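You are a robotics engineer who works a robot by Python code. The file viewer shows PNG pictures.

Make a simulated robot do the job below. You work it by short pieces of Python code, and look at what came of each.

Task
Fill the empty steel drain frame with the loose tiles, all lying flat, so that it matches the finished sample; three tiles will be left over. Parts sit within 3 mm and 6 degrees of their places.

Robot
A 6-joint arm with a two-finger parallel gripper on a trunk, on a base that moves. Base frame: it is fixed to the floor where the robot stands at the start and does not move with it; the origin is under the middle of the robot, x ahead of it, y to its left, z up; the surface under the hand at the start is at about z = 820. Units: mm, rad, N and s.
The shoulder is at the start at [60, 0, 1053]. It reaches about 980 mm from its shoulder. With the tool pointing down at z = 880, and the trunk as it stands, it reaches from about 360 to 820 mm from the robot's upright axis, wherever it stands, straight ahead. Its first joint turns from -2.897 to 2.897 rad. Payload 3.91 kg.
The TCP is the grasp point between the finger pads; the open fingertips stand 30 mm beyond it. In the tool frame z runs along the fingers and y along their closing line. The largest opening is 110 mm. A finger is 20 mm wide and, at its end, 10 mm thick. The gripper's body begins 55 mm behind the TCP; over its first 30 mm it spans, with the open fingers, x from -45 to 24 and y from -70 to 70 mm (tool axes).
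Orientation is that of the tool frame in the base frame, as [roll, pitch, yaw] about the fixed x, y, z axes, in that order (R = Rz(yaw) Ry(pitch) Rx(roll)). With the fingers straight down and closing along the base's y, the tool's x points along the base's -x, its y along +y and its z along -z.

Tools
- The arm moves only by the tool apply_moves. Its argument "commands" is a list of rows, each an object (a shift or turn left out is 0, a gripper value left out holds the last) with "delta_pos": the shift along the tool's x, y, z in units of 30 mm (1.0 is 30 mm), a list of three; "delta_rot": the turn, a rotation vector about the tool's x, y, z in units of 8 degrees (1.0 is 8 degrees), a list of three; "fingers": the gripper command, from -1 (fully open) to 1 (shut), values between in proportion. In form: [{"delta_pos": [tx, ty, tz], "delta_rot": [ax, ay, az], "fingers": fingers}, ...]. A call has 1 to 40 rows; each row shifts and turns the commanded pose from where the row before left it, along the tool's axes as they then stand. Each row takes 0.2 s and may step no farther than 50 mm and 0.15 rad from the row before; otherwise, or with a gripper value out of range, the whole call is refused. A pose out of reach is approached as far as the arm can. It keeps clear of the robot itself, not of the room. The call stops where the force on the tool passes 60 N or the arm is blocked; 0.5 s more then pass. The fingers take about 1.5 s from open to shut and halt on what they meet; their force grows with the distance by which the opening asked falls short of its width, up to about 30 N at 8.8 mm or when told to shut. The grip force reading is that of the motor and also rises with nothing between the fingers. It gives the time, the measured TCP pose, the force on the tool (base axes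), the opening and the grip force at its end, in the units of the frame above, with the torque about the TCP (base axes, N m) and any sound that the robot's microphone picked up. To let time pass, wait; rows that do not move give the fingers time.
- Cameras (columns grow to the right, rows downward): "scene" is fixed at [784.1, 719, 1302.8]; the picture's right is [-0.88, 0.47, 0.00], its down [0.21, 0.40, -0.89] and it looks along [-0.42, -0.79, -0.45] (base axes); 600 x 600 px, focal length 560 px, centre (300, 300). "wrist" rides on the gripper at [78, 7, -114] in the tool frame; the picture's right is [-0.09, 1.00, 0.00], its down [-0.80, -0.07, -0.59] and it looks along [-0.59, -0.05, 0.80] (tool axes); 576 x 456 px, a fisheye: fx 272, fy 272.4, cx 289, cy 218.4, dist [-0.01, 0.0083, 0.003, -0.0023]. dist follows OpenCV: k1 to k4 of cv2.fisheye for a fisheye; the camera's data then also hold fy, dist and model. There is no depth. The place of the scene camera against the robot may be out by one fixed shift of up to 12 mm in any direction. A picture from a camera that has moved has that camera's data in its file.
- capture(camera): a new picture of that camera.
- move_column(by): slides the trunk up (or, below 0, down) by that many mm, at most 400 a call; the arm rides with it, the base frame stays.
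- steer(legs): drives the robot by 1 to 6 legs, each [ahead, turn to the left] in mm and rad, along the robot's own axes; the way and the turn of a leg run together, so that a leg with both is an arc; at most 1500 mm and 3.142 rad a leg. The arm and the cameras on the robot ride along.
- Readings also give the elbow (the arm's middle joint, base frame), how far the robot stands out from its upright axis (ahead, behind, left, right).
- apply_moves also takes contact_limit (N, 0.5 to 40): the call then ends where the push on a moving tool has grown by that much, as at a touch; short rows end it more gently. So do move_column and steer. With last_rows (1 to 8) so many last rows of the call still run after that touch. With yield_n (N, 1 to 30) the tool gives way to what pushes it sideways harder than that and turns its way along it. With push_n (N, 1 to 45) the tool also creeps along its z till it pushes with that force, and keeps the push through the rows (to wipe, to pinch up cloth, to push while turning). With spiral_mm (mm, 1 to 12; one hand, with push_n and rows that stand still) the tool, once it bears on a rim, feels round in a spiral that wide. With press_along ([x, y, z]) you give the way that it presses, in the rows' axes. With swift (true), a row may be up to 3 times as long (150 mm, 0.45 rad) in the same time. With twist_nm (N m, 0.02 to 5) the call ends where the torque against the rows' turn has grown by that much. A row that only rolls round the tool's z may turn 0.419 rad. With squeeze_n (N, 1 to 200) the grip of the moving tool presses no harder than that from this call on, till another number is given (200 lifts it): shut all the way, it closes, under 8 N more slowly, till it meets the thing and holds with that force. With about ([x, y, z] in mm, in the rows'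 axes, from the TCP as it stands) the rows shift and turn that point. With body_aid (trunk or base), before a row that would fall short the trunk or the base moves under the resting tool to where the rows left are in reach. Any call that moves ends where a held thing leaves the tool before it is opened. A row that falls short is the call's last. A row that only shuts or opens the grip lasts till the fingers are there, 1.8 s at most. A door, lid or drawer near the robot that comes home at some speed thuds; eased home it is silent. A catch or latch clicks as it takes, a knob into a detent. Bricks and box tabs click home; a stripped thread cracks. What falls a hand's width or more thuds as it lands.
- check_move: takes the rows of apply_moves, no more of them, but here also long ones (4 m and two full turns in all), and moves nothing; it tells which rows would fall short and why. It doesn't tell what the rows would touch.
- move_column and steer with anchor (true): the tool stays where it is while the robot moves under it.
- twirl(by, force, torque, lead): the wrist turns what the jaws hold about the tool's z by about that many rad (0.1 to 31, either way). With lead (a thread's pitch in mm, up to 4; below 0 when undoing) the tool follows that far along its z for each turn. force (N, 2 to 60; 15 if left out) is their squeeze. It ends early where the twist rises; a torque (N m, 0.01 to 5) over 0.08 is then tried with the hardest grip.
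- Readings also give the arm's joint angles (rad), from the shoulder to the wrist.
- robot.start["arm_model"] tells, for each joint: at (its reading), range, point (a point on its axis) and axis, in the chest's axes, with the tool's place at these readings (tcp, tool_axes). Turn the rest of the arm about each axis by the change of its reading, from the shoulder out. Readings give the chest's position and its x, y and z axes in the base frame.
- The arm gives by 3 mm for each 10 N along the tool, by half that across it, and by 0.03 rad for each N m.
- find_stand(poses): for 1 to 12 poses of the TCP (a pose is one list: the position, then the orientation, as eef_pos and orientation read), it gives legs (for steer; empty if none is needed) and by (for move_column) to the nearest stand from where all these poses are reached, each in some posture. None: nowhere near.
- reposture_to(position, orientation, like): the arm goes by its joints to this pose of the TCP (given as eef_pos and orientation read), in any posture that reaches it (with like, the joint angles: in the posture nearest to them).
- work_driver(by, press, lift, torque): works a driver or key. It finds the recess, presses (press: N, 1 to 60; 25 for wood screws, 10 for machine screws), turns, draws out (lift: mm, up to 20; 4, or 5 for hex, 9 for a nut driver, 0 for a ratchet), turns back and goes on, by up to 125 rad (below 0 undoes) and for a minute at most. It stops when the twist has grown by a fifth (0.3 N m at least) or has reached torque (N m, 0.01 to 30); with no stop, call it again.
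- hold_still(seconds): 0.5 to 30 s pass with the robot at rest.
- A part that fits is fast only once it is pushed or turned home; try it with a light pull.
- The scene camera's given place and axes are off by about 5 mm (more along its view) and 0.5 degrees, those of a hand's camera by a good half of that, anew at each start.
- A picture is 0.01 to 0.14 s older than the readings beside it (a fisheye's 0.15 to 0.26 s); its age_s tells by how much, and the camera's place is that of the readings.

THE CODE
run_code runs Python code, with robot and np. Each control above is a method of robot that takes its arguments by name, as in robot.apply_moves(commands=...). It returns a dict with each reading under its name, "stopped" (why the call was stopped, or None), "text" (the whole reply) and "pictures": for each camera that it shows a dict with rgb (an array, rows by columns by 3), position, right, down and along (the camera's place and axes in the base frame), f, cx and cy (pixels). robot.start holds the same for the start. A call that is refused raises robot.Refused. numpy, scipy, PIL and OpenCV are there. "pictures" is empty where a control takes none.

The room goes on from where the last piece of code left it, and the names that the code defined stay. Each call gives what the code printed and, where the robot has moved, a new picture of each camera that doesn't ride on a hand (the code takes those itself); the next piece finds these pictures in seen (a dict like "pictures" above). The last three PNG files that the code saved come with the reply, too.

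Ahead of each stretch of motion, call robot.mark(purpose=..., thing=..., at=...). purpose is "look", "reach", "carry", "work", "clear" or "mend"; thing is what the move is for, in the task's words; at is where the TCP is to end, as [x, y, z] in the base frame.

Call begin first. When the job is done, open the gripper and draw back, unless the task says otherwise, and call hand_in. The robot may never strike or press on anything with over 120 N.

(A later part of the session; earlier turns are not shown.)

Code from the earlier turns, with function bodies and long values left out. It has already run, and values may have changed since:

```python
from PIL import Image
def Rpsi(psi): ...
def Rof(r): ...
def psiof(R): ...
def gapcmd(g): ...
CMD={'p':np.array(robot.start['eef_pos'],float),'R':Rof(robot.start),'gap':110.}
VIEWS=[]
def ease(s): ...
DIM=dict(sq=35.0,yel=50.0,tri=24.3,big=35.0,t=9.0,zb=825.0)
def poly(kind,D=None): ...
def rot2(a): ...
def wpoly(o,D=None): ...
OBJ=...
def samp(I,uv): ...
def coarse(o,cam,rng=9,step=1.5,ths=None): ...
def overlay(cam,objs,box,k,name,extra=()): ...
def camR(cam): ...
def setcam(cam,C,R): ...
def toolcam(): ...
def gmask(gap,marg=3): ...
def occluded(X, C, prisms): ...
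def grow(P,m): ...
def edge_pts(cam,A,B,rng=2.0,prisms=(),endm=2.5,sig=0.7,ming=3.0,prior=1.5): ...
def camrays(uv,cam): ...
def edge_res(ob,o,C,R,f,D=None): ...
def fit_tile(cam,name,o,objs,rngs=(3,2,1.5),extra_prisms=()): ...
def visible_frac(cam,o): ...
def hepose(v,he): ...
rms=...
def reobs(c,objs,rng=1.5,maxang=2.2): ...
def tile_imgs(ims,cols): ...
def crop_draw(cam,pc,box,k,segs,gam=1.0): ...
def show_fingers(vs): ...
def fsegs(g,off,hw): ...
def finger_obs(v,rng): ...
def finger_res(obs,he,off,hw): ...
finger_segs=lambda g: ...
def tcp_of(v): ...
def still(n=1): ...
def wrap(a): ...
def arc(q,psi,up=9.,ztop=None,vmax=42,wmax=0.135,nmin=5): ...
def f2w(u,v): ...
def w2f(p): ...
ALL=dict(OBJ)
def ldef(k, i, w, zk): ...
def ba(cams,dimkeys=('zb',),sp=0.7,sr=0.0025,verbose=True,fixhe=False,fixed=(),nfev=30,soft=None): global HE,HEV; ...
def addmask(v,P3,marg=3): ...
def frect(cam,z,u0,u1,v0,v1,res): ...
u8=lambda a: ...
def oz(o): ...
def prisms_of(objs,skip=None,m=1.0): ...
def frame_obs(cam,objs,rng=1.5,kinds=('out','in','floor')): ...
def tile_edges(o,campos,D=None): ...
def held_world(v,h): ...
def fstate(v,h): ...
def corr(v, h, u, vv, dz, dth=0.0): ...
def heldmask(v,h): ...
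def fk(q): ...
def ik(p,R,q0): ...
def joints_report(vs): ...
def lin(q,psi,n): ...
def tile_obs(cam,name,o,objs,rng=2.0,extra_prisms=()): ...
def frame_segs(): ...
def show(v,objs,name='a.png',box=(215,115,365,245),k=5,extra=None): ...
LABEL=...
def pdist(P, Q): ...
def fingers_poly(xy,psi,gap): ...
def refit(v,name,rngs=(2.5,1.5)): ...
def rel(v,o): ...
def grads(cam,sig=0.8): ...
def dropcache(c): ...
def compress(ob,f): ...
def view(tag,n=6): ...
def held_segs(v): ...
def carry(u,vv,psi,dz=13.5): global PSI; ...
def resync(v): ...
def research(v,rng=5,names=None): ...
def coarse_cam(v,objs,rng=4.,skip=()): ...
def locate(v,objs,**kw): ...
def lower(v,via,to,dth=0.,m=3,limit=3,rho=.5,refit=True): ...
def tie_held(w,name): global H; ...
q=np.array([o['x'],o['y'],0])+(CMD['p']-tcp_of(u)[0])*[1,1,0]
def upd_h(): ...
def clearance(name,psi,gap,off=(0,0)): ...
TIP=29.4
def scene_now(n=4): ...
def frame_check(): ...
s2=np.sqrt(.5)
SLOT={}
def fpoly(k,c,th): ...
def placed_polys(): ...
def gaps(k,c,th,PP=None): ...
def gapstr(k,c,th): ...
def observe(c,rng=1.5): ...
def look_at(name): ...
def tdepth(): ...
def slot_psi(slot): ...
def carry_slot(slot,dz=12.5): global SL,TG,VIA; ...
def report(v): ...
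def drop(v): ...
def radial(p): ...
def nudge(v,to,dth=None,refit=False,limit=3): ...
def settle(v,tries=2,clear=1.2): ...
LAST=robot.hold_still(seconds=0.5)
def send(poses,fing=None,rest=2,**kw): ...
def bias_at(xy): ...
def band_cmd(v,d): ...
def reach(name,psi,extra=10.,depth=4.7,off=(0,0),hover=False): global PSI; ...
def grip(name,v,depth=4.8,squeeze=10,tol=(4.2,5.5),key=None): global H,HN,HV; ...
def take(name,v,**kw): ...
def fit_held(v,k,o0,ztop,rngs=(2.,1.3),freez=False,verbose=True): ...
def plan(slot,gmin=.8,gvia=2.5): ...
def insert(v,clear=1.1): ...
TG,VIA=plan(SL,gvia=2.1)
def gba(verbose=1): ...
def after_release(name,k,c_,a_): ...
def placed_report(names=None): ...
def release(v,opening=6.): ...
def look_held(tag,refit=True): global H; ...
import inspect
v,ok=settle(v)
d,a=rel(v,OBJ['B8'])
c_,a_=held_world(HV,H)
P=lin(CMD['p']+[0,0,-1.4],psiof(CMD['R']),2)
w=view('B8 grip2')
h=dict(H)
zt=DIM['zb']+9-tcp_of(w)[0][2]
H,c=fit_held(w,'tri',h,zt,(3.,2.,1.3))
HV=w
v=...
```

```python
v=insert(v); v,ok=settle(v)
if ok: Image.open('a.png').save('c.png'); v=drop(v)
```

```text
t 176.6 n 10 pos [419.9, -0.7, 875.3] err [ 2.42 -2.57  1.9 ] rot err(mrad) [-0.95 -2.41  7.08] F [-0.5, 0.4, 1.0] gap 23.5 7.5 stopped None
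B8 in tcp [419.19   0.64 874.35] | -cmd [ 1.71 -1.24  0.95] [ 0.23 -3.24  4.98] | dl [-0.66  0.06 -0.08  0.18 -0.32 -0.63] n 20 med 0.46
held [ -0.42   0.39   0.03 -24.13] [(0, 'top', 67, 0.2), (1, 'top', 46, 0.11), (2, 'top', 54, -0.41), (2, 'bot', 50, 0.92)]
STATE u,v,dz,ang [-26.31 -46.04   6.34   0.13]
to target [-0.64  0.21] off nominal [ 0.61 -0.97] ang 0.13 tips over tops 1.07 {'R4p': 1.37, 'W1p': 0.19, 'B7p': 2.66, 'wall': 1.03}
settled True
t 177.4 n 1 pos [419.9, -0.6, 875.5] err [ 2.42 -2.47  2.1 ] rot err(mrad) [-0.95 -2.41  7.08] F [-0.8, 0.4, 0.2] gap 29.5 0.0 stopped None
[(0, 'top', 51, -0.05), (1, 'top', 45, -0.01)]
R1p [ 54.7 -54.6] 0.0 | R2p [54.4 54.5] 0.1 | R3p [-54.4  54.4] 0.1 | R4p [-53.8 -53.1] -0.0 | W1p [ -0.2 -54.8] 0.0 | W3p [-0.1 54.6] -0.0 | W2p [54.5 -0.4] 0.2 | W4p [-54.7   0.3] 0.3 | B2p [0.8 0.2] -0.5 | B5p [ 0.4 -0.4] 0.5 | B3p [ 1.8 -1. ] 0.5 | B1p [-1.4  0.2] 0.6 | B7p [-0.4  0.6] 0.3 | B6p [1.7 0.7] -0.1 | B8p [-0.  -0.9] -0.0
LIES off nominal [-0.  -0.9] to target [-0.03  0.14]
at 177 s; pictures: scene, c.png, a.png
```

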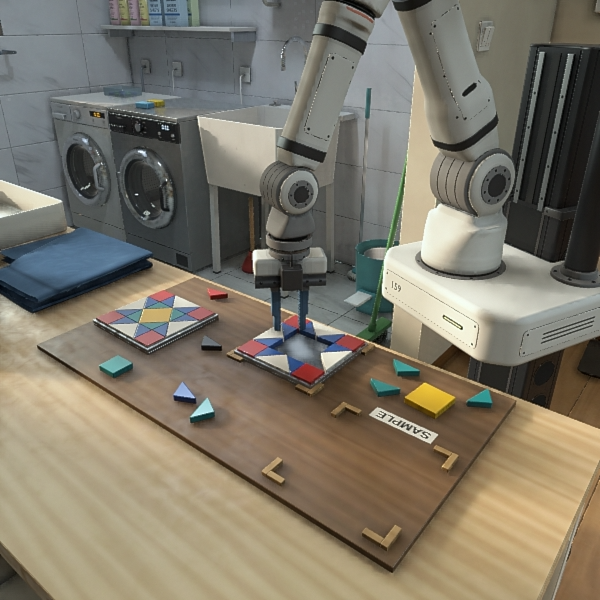

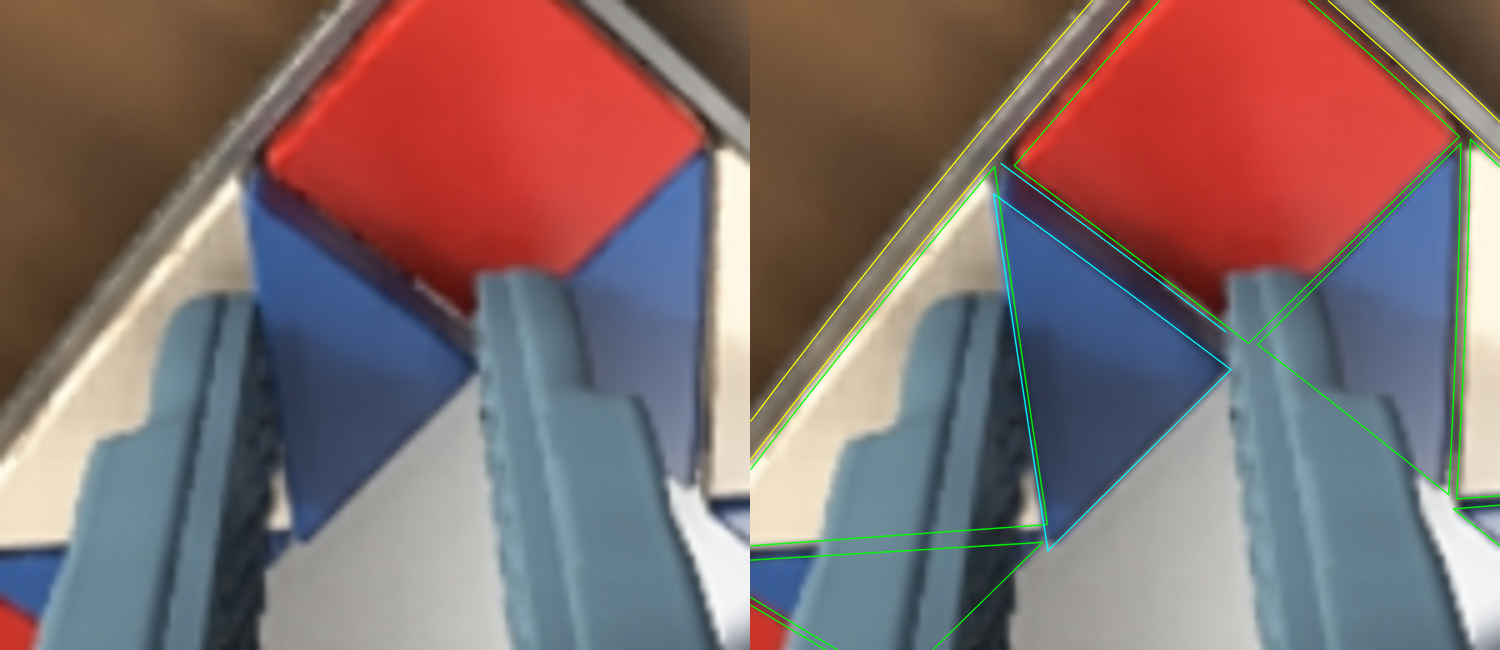

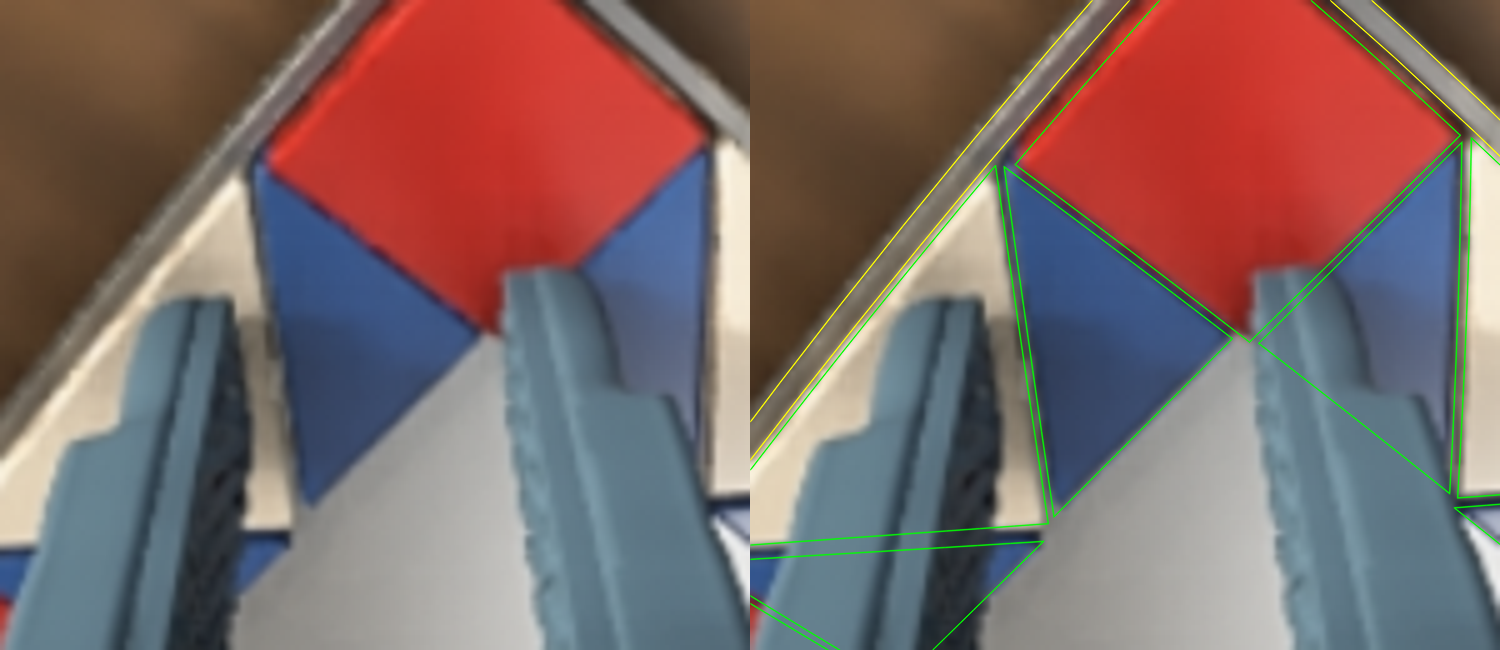

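```python
v=reach('B4',wrap(OBJ['B4']['th']-np.pi),depth=5.0)
d,a=rel(v,OBJ['B4'])
if 2.5<d[2]+TIP<7 and abs(d[1])<3.5:
    if take('B4',v): v=carry_slot('A++'); report(v)
```

```text
clearance [(18.9, 'T4'), (83.7, 'block3')] bias [ 1.41 -1.85  0.98]
t 180.5 n 15 pos [629.8, 82.6, 866.9] err [ 2.83 -0.27  3.76] rot err(mrad) [-3.6  -4.91  2.84] F [-0.2, 0.2, 0.2] gap 33.6 0.0 stopped None
B4 at tcp [628.31  81.27 866.98] | -cmd [ 1.34 -1.6   3.84] [ 0.3 -6.2  0.6] | dl [-0.92 -0.66  0.76  3.34 -2.53 -1.69] n 34 med 0.83
tile in hand frame [-0.3   0.14] true depth 2.20 ang 179.96
at 181 s; pictures: scene, a.png
```

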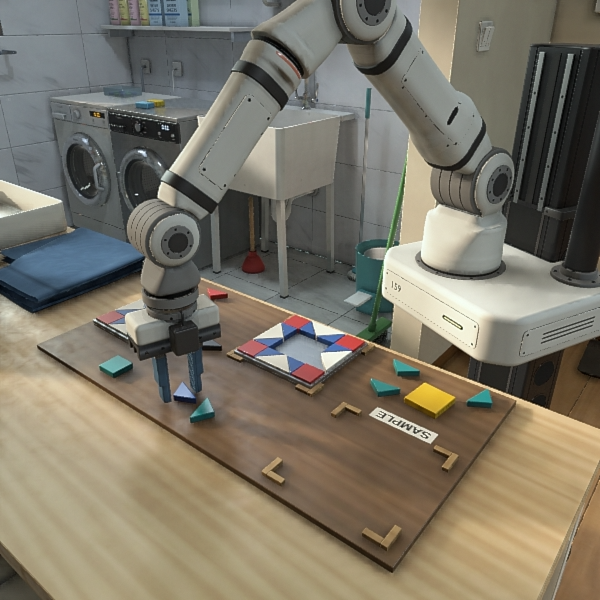

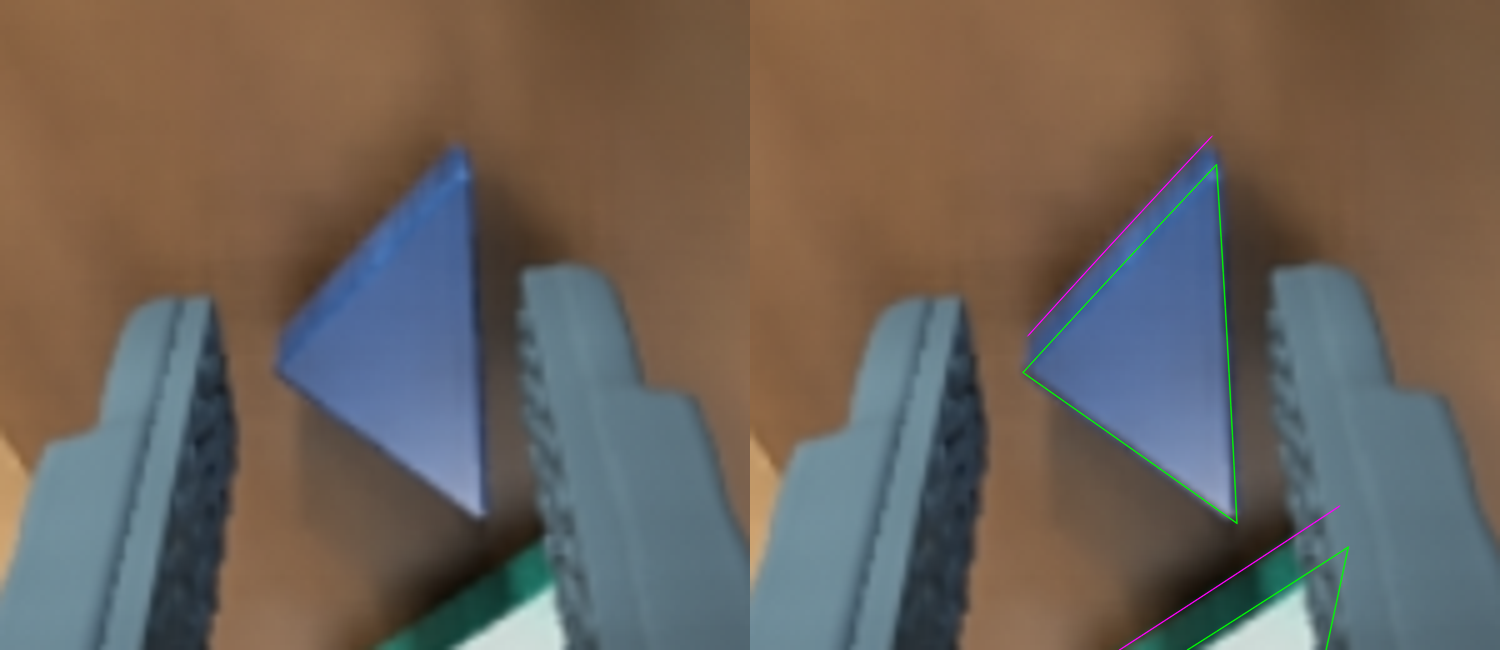

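```python
v=look_at('B4')
d,a=rel(v,OBJ['B4'])
if 1.5<d[2]+TIP<7 and abs(d[1])<3.5:
    if take('B4',v): v=carry_slot('A++'); report(v)
```

```text
B4 at tcp [628.37  81.28 866.96] | -cmd [ 1.39 -1.59  3.82] [ 0.08 -5.92  0.65] | dl [-0.82 -0.62  0.75  3.12 -2.25 -1.64] n 34 med 0.82
tile in hand frame [-0.31  0.14] true depth 2.21 ang 179.97
true depth 2.21
t 183.1 n 6 pos [628.7, 81.7, 863.9] err [ 1.73 -1.17  3.35] rot err(mrad) [-3.85 -1.92  1.83] F [-0.2, 0.0, 0.3] gap 23.5 8.7 stopped None
B4 grip tcp [627.99  81.96 863.98] | -cmd [ 1.01 -0.9   3.43] [-3.16 -6.5   1.13] | dl [-0.73 -0.48  0.63  1.23 -3.96 -0.26] n 25 med 0.66
held [ -0.25  -0.26 179.78 -24.24] [(0, 'top', 67, -0.49), (1, 'top', 37, -1.02), (1, 'bot', 50, -0.0), (2, 'top', 47, -0.17)]
depth tied 5.76 tcp-cmd [ 1.09 -0.9   3.38] dl [-0.61 -0.43  0.61  0.85 -3.51 -0.39]
held ok True true depth 5.16
A++ target [27.43 45.87] off nominal [0.5 0.8] {'R2p': 0.91, 'W3p': 1.19, 'B6p': 2.28, 'wall': 1.21} | via [-1.75 -3.85] {'R2p': 2.66, 'W3p': 2.68} | path min 0.91
psi 68.74531804327759
t 185.6 n 12 pos [431.0, 101.4, 881.3] err [ 1.06 -2.59  2.1 ] rot err(mrad) [ 2.58 -1.64  3.76] F [0.6, -0.2, -0.7] gap 23.5 8.8 stopped None
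B4 over tcp [430.76 101.9  881.  ] | -cmd [ 0.82 -2.09  1.8 ] [1.51 0.44 1.67] | dl [-1.12 -0.09 -0.99  0.91  0.48 -0.61] n 45 med 0.64
held [  0.14  -0.25 180.17 -24.24] [(0, 'top', 66, 0.64), (1, 'top', 49, -0.8), (1, 'bot', 50, 0.3), (2, 'top', 47, 0.13)]
STATE u,v,dz,ang [25.28 42.24 12.91  0.47]
to target [2.28 3.77] off nominal [-1.78 -2.97] ang 0.28 tips over tops 7.75 {'R2p': 3.22, 'W3p': 2.14}
at 186 s; pictures: scene, b.png, a.png
```

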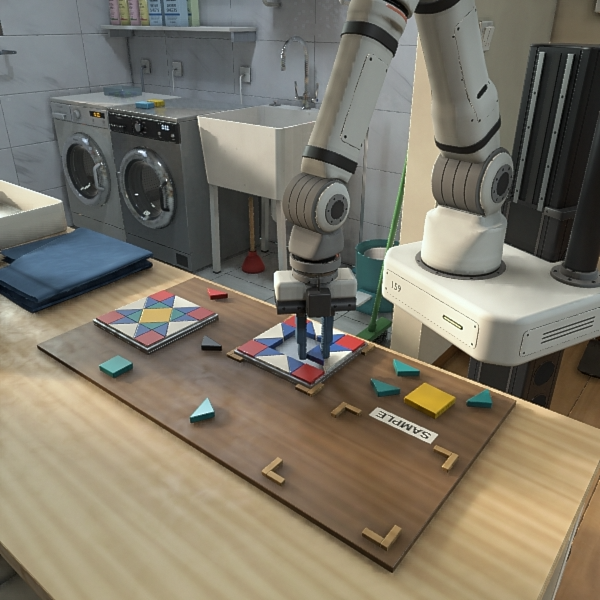

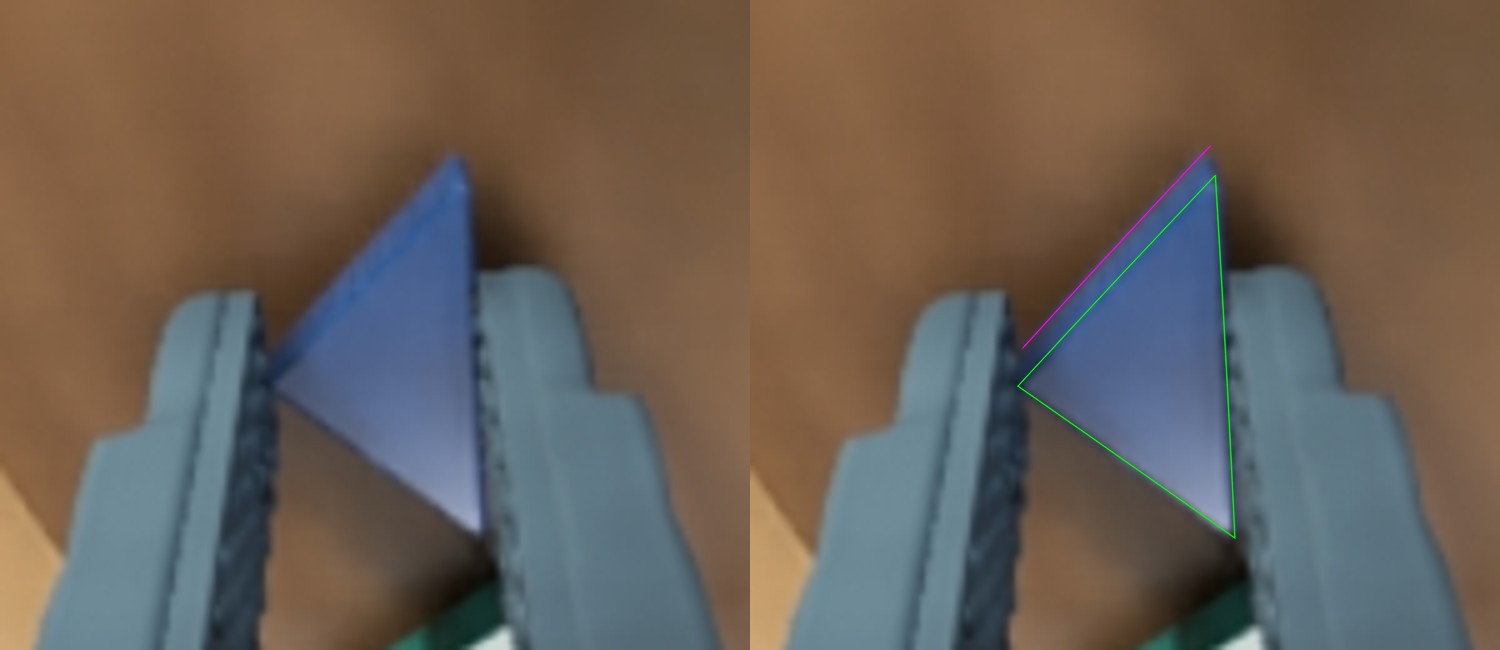

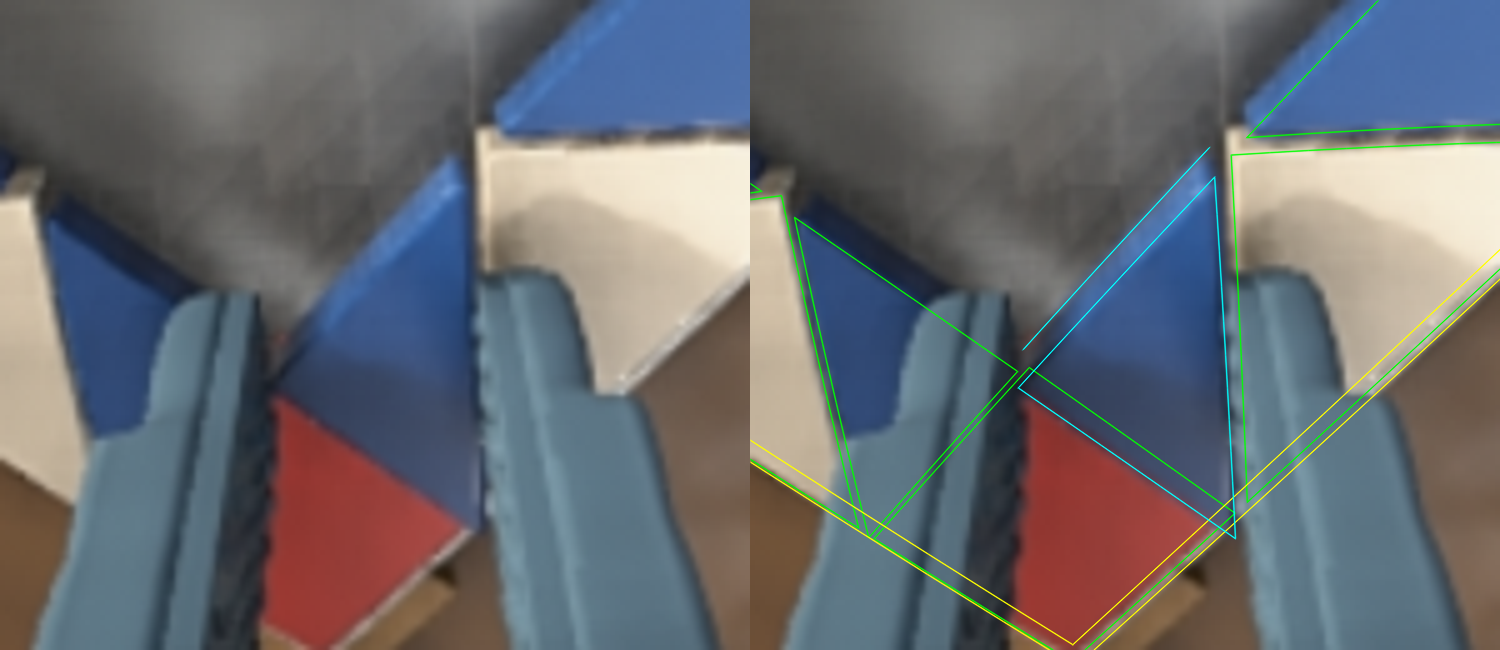

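```python
v=insert(v); v,ok=settle(v)
if ok: Image.open('a.png').save('c.png'); v=drop(v)
```

```text
t 187.8 n 10 pos [432.5, 106.3, 874.0] err [ 2.16 -2.11  1.74] rot err(mrad) [ 2.58 -1.64  8.62] F [-0.1, -0.1, -0.1] gap 23.5 8.5 stopped None
B4 in tcp [432.46 106.14 873.88] | -cmd [ 2.12 -2.27  1.62] [ 3.38 -1.59  7.35] | dl [ 0.6  -0.7   0.19 -0.99  0.38 -0.5 ] n 42 med 0.54
held [  0.09  -0.28 180.09 -24.26] [(0, 'top', 67, 0.7), (1, 'top', 45, -0.94), (1, 'bot', 44, 0.25), (2, 'top', 47, 0.15)]
STATE u,v,dz,ang [28.45 45.33  5.79  0.32]
to target [-1.03  0.55] off nominal [1.53 0.25] ang 0.32 tips over tops 0.66 {'R2p': -0.11, 'W3p': 2.18, 'B6p': 1.2, 'wall': 1.72}
t 188.8 n 4 pos [432.2, 106.9, 874.4] err [ 2.89 -1.61  2.14] rot err(mrad) [ 2.58 -1.64  8.62] F [0.4, 0.8, -0.3] gap 23.5 8.7 stopped None
B4 in tcp [431.5  106.92 874.07] | -cmd [ 2.19 -1.58  1.81] [ 2.96 -0.94  7.41] | dl [ 0.42  0.73  0.03  0.01  0.48 -0.33] n 41 med 0.51
held [  0.16  -0.21 180.09 -24.28] [(0, 'top', 67, 0.76), (1, 'top', 47, -0.83), (1, 'bot', 45, 0.42), (2, 'top', 47, 0.2)]
STATE u,v,dz,ang [27.86 46.43  5.98  0.33]
to target [-0.43 -0.56] off nominal [0.93 1.36] ang 0.33 tips over tops 0.86 {'R2p': 0.49, 'W3p': 0.98, 'B6p': 1.79, 'wall': 0.61}
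settled True
t 189.4 n 1 pos [430.6, 106.3, 873.5] err [ 1.29 -2.21  1.24] rot err(mrad) [ 3.01 -0.55  0.62] F [0.1, -0.3, 0.3] gap 29.4 0.1 stopped None
[(1, 'top', 45, -1.18), (1, 'bot', 48, 0.03), (2, 'top', 46, -0.01)]
R1p [ 54.7 -54.6] 0.0 | R2p [54.4 54.5] 0.1 | R3p [-54.4  54.4] 0.1 | R4p [-53.8 -53.1] -0.0 | W1p [ -0.1 -54.8] 0.1 | W3p [-0.1 54.5] -0.0 | W2p [54.5 -0.4] 0.2 | W4p [-54.7   0.3] 0.3 | B2p [0.8 0.2] -0.6 | B5p [ 0.4 -0.4] 0.4 | B3p [ 1.8 -1. ] 0.6 | B1p [-1.4  0.3] 0.3 | B7p [0.1 1. ] 0.5 | B6p [1.8 0.9] 0.3 | B8p [-0.7 -1.2] 0.6 | B4p [0.3 1.4] 1.0
LIES off nominal [0.3  1.38] to target [ 0.2  -0.58]
at 189 s; pictures: scene, c.png, a.png
```

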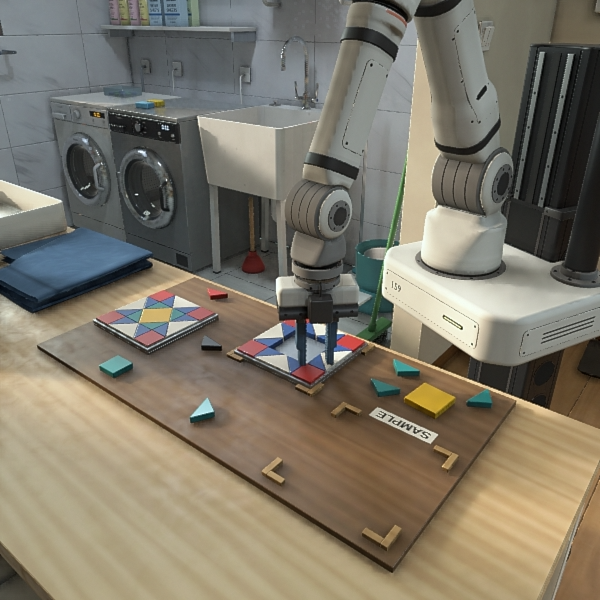

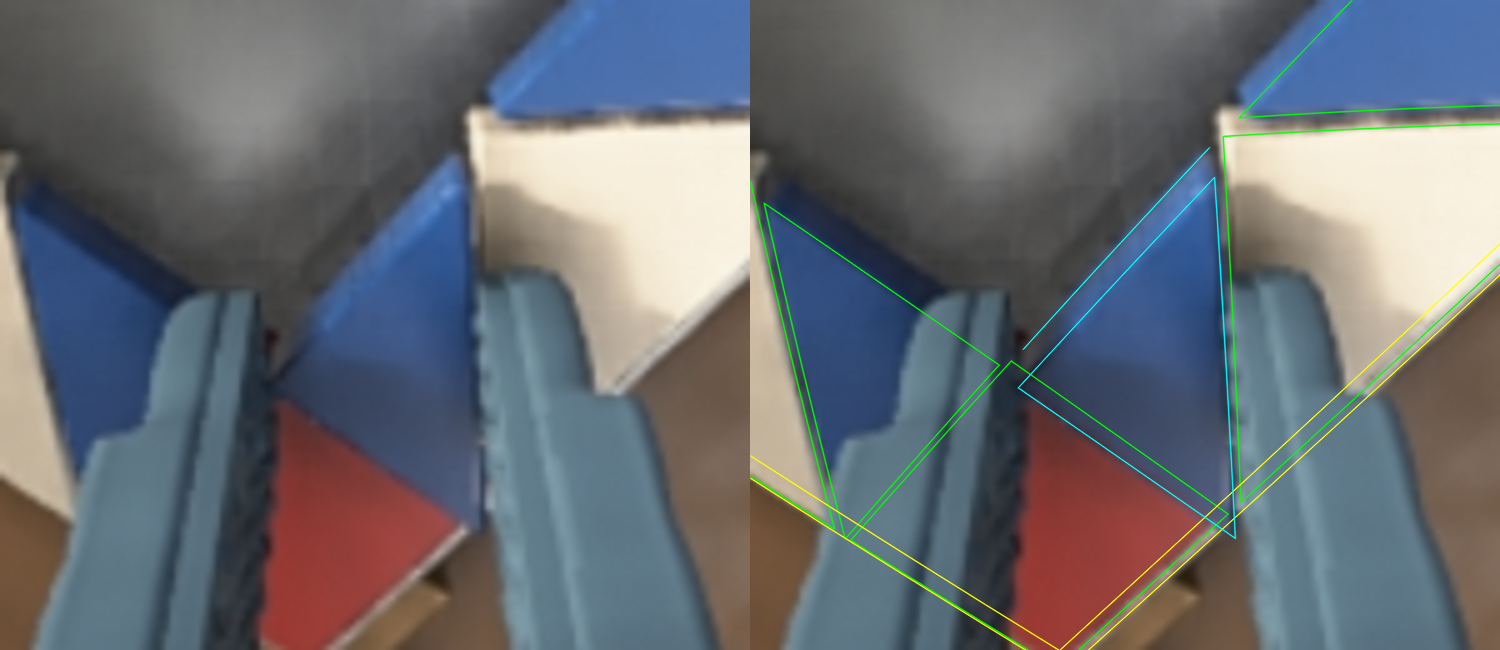

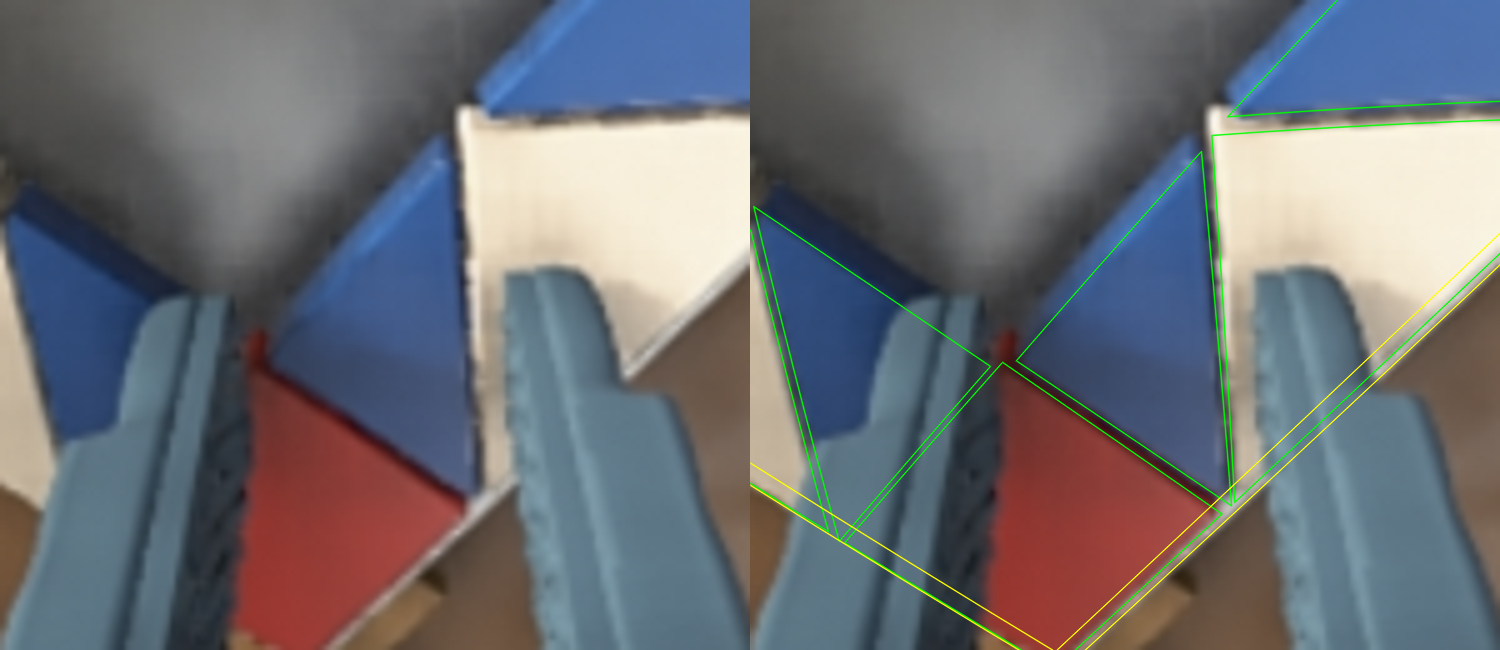

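```python
for s in ['T-+','T+-','T--','T++']: plan(s)
```

```text
T-+ target [-26.62  27.41] off nominal [0.31 0.48] {'R3p': 1.68, 'W3p': 2.06, 'W4p': 3.1, 'B5p': 0.69, 'B1p': 0.78} | via [ 2.1  -1.75] {'R3p': 3.78, 'W3p': 2.91, 'B5p': 2.78, 'B1p': 2.54, 'B7p': 3.53, 'B4p': 3.49} | path min 0.69
T+- target [ 27.63 -26.8 ] off nominal [0.7  0.13] {'R1p': 1.71, 'W1p': 3.56, 'W2p': 1.81, 'B2p': 0.71, 'B3p': 1.87} | via [-1.75  2.1 ] {'R1p': 3.81, 'W2p': 2.69, 'B2p': 2.81, 'B3p': 3.62} | path min 0.71
T-- target [-26.94 -27.63] off nominal [-0.01 -0.7 ] {'R4p': 0.75, 'W1p': 2.26, 'W4p': 3.56, 'B7p': 0.78, 'B8p': 1.28} | via [1.75 1.4 ] {'R4p': 2.5, 'W1p': 2.56, 'W4p': 3.82, 'B2p': 3.74, 'B5p': 3.93, 'B7p': 2.53, 'B8p': 2.68} | path min 0.75
T++ target [27.6  27.63] off nominal [0.67 0.7 ] {'R2p': 0.8, 'W3p': 2.8, 'W2p': 3.05, 'B6p': 2.1, 'B4p': 1.25} | via [-1.05 -1.75] {'R2p': 2.49, 'W3p': 3.29, 'W2p': 2.56, 'B6p': 3.16, 'B4p': 3.0} | path min 0.80
at 189 s; pictures: none, as the robot has not moved
```

```python
for s in ['T-+','T+-','T--','T++']: SLOT[s]['pref']=.9*np.sign(SLOT[s]['c'])
def carry_slot(slot,dz=12.5,gmin=.35):
    global SL,TG,VIA
    SL=slot; TG,VIA=plan(slot,gmin); psi=slot_psi(slot); print('psi',np.degrees(psi)); return carry(VIA[0],VIA[1],psi,dz)
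def settle(v,tries=2,clear=1.2,gtol=-.45):
    for i in range(tries+1):
        st=fstate(v,H); S=SLOT[SL]; g=gaps(S['k'],st[:2],S['th']+np.radians(st[3])); c=st[2]-tdepth(); off=st[:2]-S['c']; e=st[:2]-TG
        out={'A':np.array([0,np.sign(S['c'][1])]),'B':np.array([np.sign(S['c'][0]),0]),'T':np.sign(S['c'])*s2,'Y':np.zeros(2)}[SL[0]]
        ok=np.linalg.norm(e)<1.4 and e@out>-.55 and np.linalg.norm(off)<2.1 and min(g.values())>gtol and .1<c and st[2]<8.0 and abs(st[3])<1.3
        if ok or i==tries or LAST['stopped']: break
        z=st[2] if .6<c<2.2 and st[2]<7.6 else st[2]+(tdepth()+clear-st[2])*(.6 if c>clear else 1)
        v=nudge(v,(TG[0],TG[1],z),dth=0. if abs(st[3])>.8 else None); report(v)
    print('settled',ok); return v,ok
v=reach('T4',wrap(OBJ['T4']['th']),depth=5.4)
d,a=rel(v,OBJ['T4'])
if 1.5<d[2]+TIP<7 and abs(d[1])<3.5:
    if take('T4',v): v=carry_slot('T-+'); report(v)
```

```text
clearance [(98.2, 'block2'), (102.1, 'block1')] bias [ 1.48 -1.74  1.53]
t 192.1 n 13 pos [610.7, 131.7, 863.1] err [ 1.73 -2.36  0.95] rot err(mrad) [-1.52 -5.27  3.86] F [0.0, -0.8, 0.0] gap 33.5 0.0 stopped None
T4 at tcp [610.48 132.22 862.22] | -cmd [ 1.5  -1.83  0.07] [-2.02 -5.28  1.87] | dl [-0.45  0.13 -1.22 -2.33  0.84 -0.43] n 11 med 0.29
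tile in hand frame [0.  0.2] true depth 6.82 ang -0.10
true depth 6.82
t 194.7 n 5 pos [610.8, 131.9, 864.7] err [ 1.83 -2.16  0.53] rot err(mrad) [-1.52 -5.27  3.86] F [-0.4, 0.6, -0.2] gap 23.6 8.6 stopped None
T4 grip tcp [610.3  133.14 865.26] | -cmd [ 1.33 -0.92  1.09] [ 0.24 -3.77  1.82] | dl [-0.76  0.51 -0.99  0.51  0.92 -1.97] n 7 med 0.23
held [ -1.12   0.24   0.1  -25.21] [(0, 'top', 64, 0.28), (1, 'top', 46, 0.08), (2, 'top', 53, 0.2), (2, 'bot', 51, 0.02)]
depth tied 4.79 tcp-cmd [ 1.38 -1.11  0.74] dl [-0.68  0.37 -1.3  -0.56  0.82 -1.06]
held ok True true depth 4.19
T-+ target [-27.05  27.83] off nominal [-0.12  0.91] {'R3p': 1.25, 'W3p': 2.06, 'W4p': 3.1, 'B5p': 0.26, 'B1p': 0.35} | via [ 2.45 -2.45] {'R3p': 3.7, 'W3p': 3.19, 'B5p': 2.7, 'B1p': 2.81, 'B7p': 3.45, 'B4p': 3.67} | path min 0.26
psi 68.42839835015067
t 196.8 n 13 pos [437.2, 76.3, 901.1] err [45.98  7.04 20.9 ] rot err(mrad) [ -0.56  -3.69 -90.71] F [0.4, -0.3, 0.2] gap 4.4 0.0 stopped stopped in row 9: the held thing left the tool; the commanded pose is now the measured one
T4 over tcp [436.71  76.08 901.42] | -cmd [16.62 -1.77  4.6 ] [  1.79 -11.97 -69.45] | dl [-0.59  0.25  0.52  0.4  -8.24  5.9 ] n 60 med 0.67
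held [ -0.01  -0.34   0.43 -25.2 ] [(0, 'top', 8, 0.47), (1, 'top', 15, -0.01)]
STATE u,v,dz,ang [20.75 15.84 32.31 -4.62]
to target [-47.8   11.99] off nominal [ 47.68 -11.09] ang -4.62 tips over tops 28.11 {'B6p': -7.98}
at 197 s; pictures: scene, b.png, a.png
```

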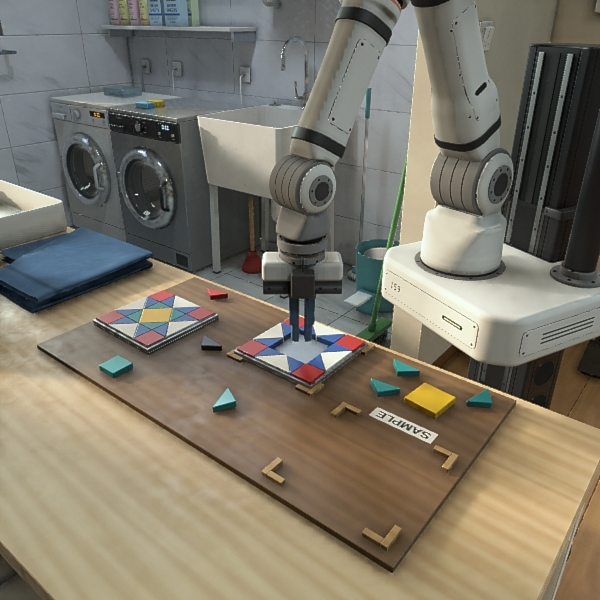

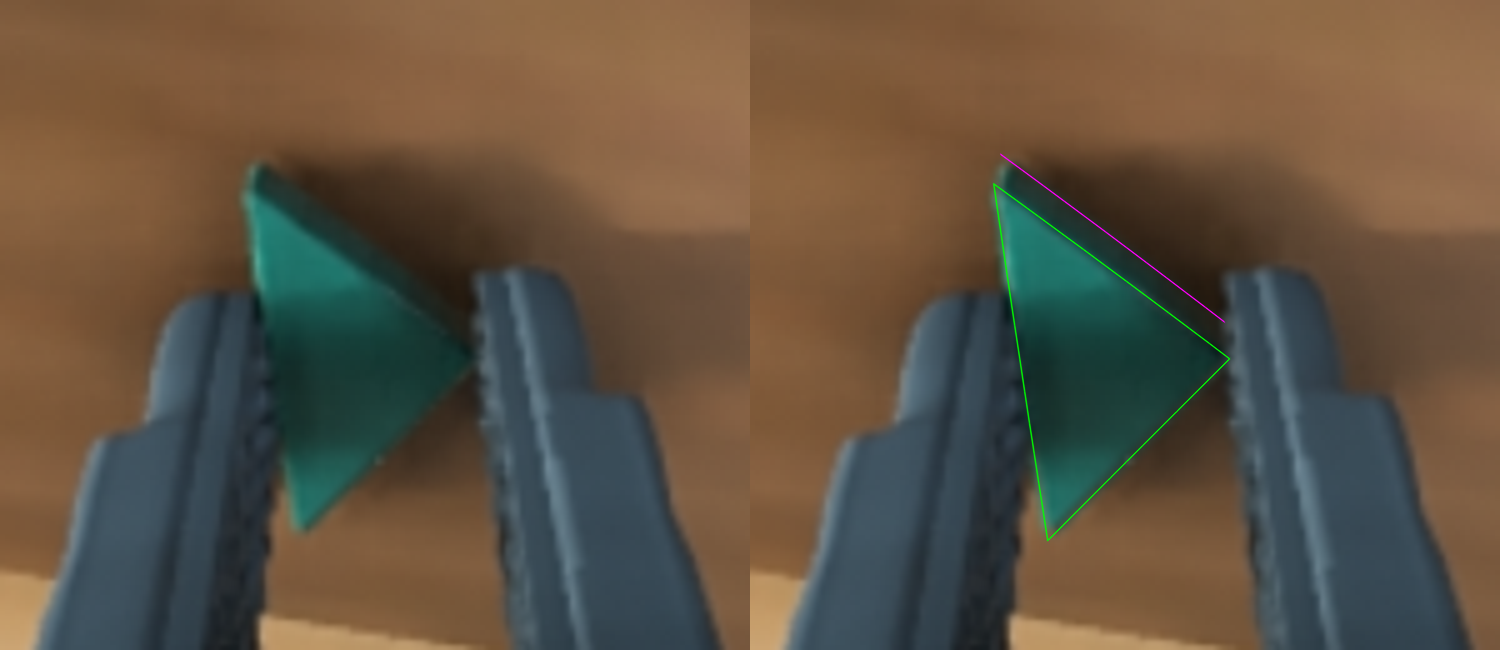

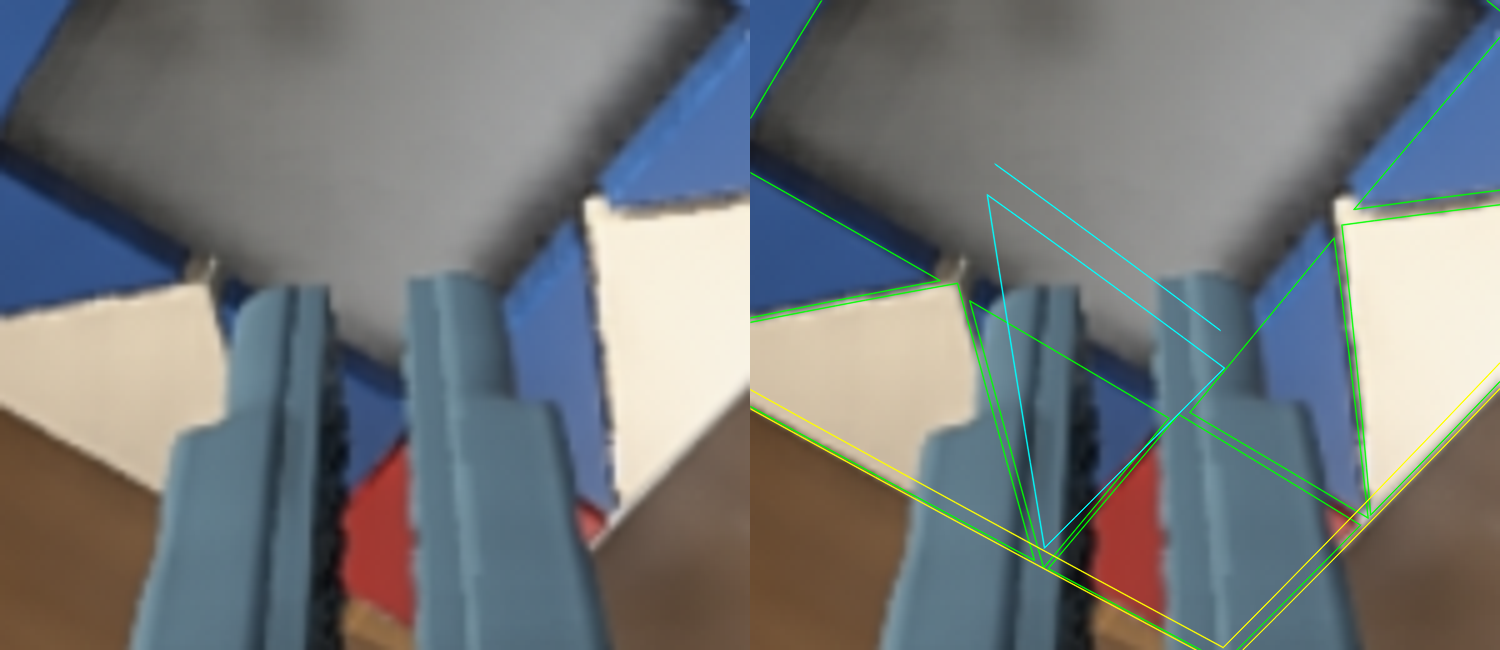

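```python
print(LAST['text'][:900])
sc=robot.capture(camera='scene')['pictures']['scene']
Image.fromarray(sc['rgb'][365:435,185:255]).resize((840,840),Image.BICUBIC).save('b.png')
wv=robot.capture(camera='wrist')['pictures']['wrist']
Image.fromarray(wv['rgb']).resize((1152,912),Image.BICUBIC).save('a.png')
```

```text
t: 196.8
eef_pos: [437.2, 76.3, 901.1]
orientation: [-3.138, 0.001, -2.038]
wrist_force: [0.4, -0.3, 0.2]
moment: [-0.02, -0.01, -0.02]
finger_gap: 4.4
finger_force: 0.0
joint angles: [-0.199, 0.356, 0.0, 2.295, -0.002, 0.485, -0.902]
elbow: [231.7, 31.0, 1415.0]
joints allow a turn about the tool's z of: [3.84, -2.094]
trunk travel left (down, up): [-478.0, 132.0]
robot x, y, heading: [1.1, -1.9, -0.0]
stands out: [497.0, 260.0, 263.0, 263.0]
chest position: [-0.6, 0.2, 1052.6]
chest axes: [[1.0, 0.0, -0.0003], [0.0, 1.0, 0.0], [0.0003, 0.0, 1.0]]
stopped in row 9: the held thing left the tool; the commanded pose is now the measured one
at 197 s; pictures: b.png, a.png
```

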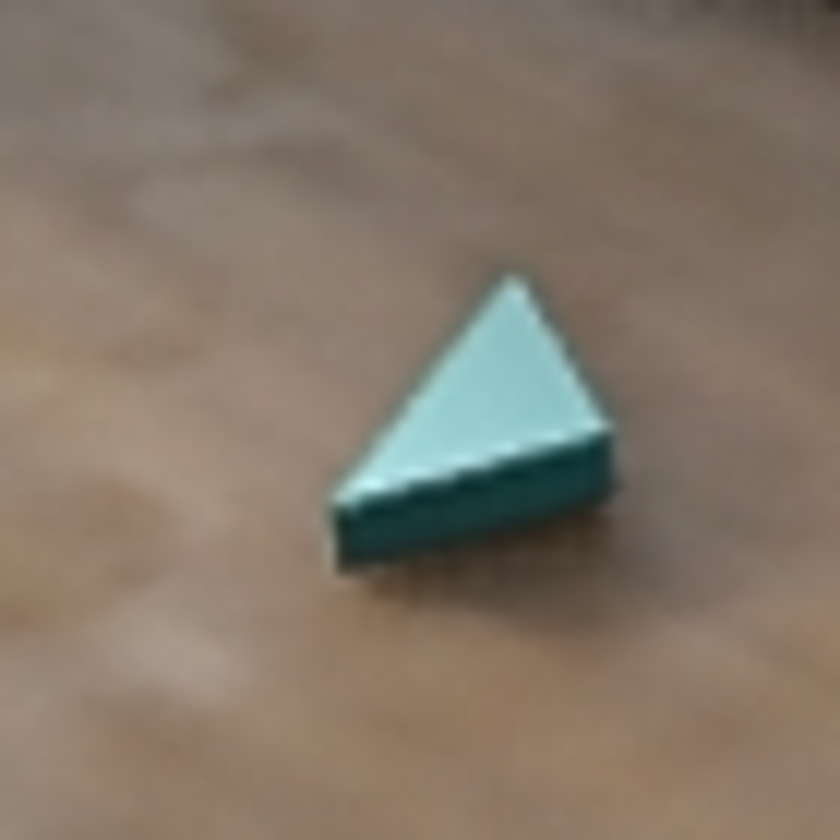

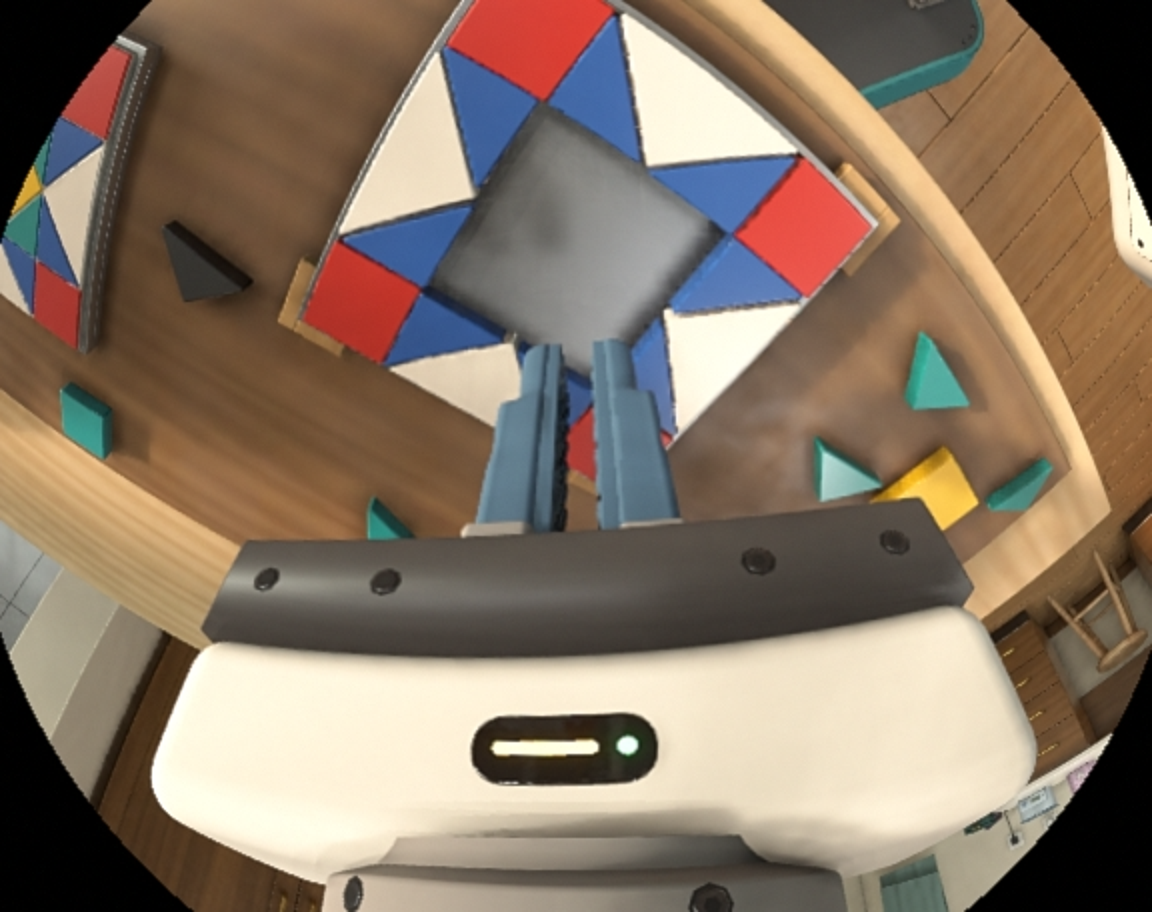

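```python
from scipy.spatial.transform import Rotation as Rot
w=VIEWS[-1]; print(w['tag']); w.pop('cmd',None); b=bias_at(0)
pv,Rv=tcp_of(w); Rr=Rot.from_euler('xyz',LAST['orientation']).as_matrix()
Rm=Rot.from_rotvec(.5*Rot.from_matrix(Rv@Rr.T).as_rotvec()).as_matrix()@Rr
print('vision-reading rot',Rot.from_matrix(Rv@Rr.T).as_rotvec()*1e3,'bias',b,pv-np.array(LAST['eef_pos']))
CMD['p']=pv-b; CMD['R']=Rot.from_rotvec([.0005,.001,-.004]).as_matrix()@Rm; PSI=psiof(CMD['R']); print(CMD['p'],np.degrees(PSI),Rot.from_matrix(CMD['R']@Rpsi(PSI).T).as_rotvec()*1e3)
c=scene_now()
# back-project the tile's top centre
uv=np.array([185+505/12,365+400/12]); ray=np.array(c['along'])+np.array(c['right'])*(uv[0]-c['cx'])/c['f']+np.array(c['down'])*(uv[1]-c['cy'])/c['f']
X=c['position']+ray*(DIM['zb']+9-c['position'][2])/ray[2]; print(X)
o=dict(k='tri',x=X[0],y=X[1],th=0.); bb=coarse(o,c,9,1.); print(bb[0],bb[1],bb[2],np.degrees(bb[3]))
q,obs,rms=fit_tile(c,'T4b',dict(o,x=bb[1],y=bb[2],th=bb[3]),{},rngs=(2,1.5)); print(q,np.degrees(q['th']),rms)
for n in ['T1','T2','T3','Xk','Xt','Y']:
    qq,_,r_=fit_tile(c,n,dict(OBJ[n]),OBJ,rngs=(2,1.5)); print(n,np.array([qq['x']-OBJ[n]['x'],qq['y']-OBJ[n]['y'],np.degrees(qq['th']-OBJ[n]['th'])]),round(r_,2))
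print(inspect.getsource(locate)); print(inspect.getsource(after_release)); print([k for k in ALL])
```

```text
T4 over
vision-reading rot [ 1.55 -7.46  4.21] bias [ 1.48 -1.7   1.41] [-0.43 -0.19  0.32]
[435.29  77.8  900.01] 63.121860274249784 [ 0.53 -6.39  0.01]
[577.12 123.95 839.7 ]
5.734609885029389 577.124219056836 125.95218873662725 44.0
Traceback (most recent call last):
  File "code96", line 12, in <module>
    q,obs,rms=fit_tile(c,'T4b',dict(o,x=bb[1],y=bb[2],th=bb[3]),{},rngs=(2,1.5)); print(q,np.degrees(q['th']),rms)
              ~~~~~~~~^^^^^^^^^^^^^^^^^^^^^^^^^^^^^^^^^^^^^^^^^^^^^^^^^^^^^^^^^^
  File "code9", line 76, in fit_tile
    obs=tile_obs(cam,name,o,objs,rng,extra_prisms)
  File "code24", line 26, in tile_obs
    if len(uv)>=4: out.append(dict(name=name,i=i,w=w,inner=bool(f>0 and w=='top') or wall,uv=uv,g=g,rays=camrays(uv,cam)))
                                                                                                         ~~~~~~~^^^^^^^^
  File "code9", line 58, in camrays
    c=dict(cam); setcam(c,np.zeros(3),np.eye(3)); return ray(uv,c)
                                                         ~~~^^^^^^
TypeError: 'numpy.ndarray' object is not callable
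at 197 s; pictures: none, as the robot has not moved
```

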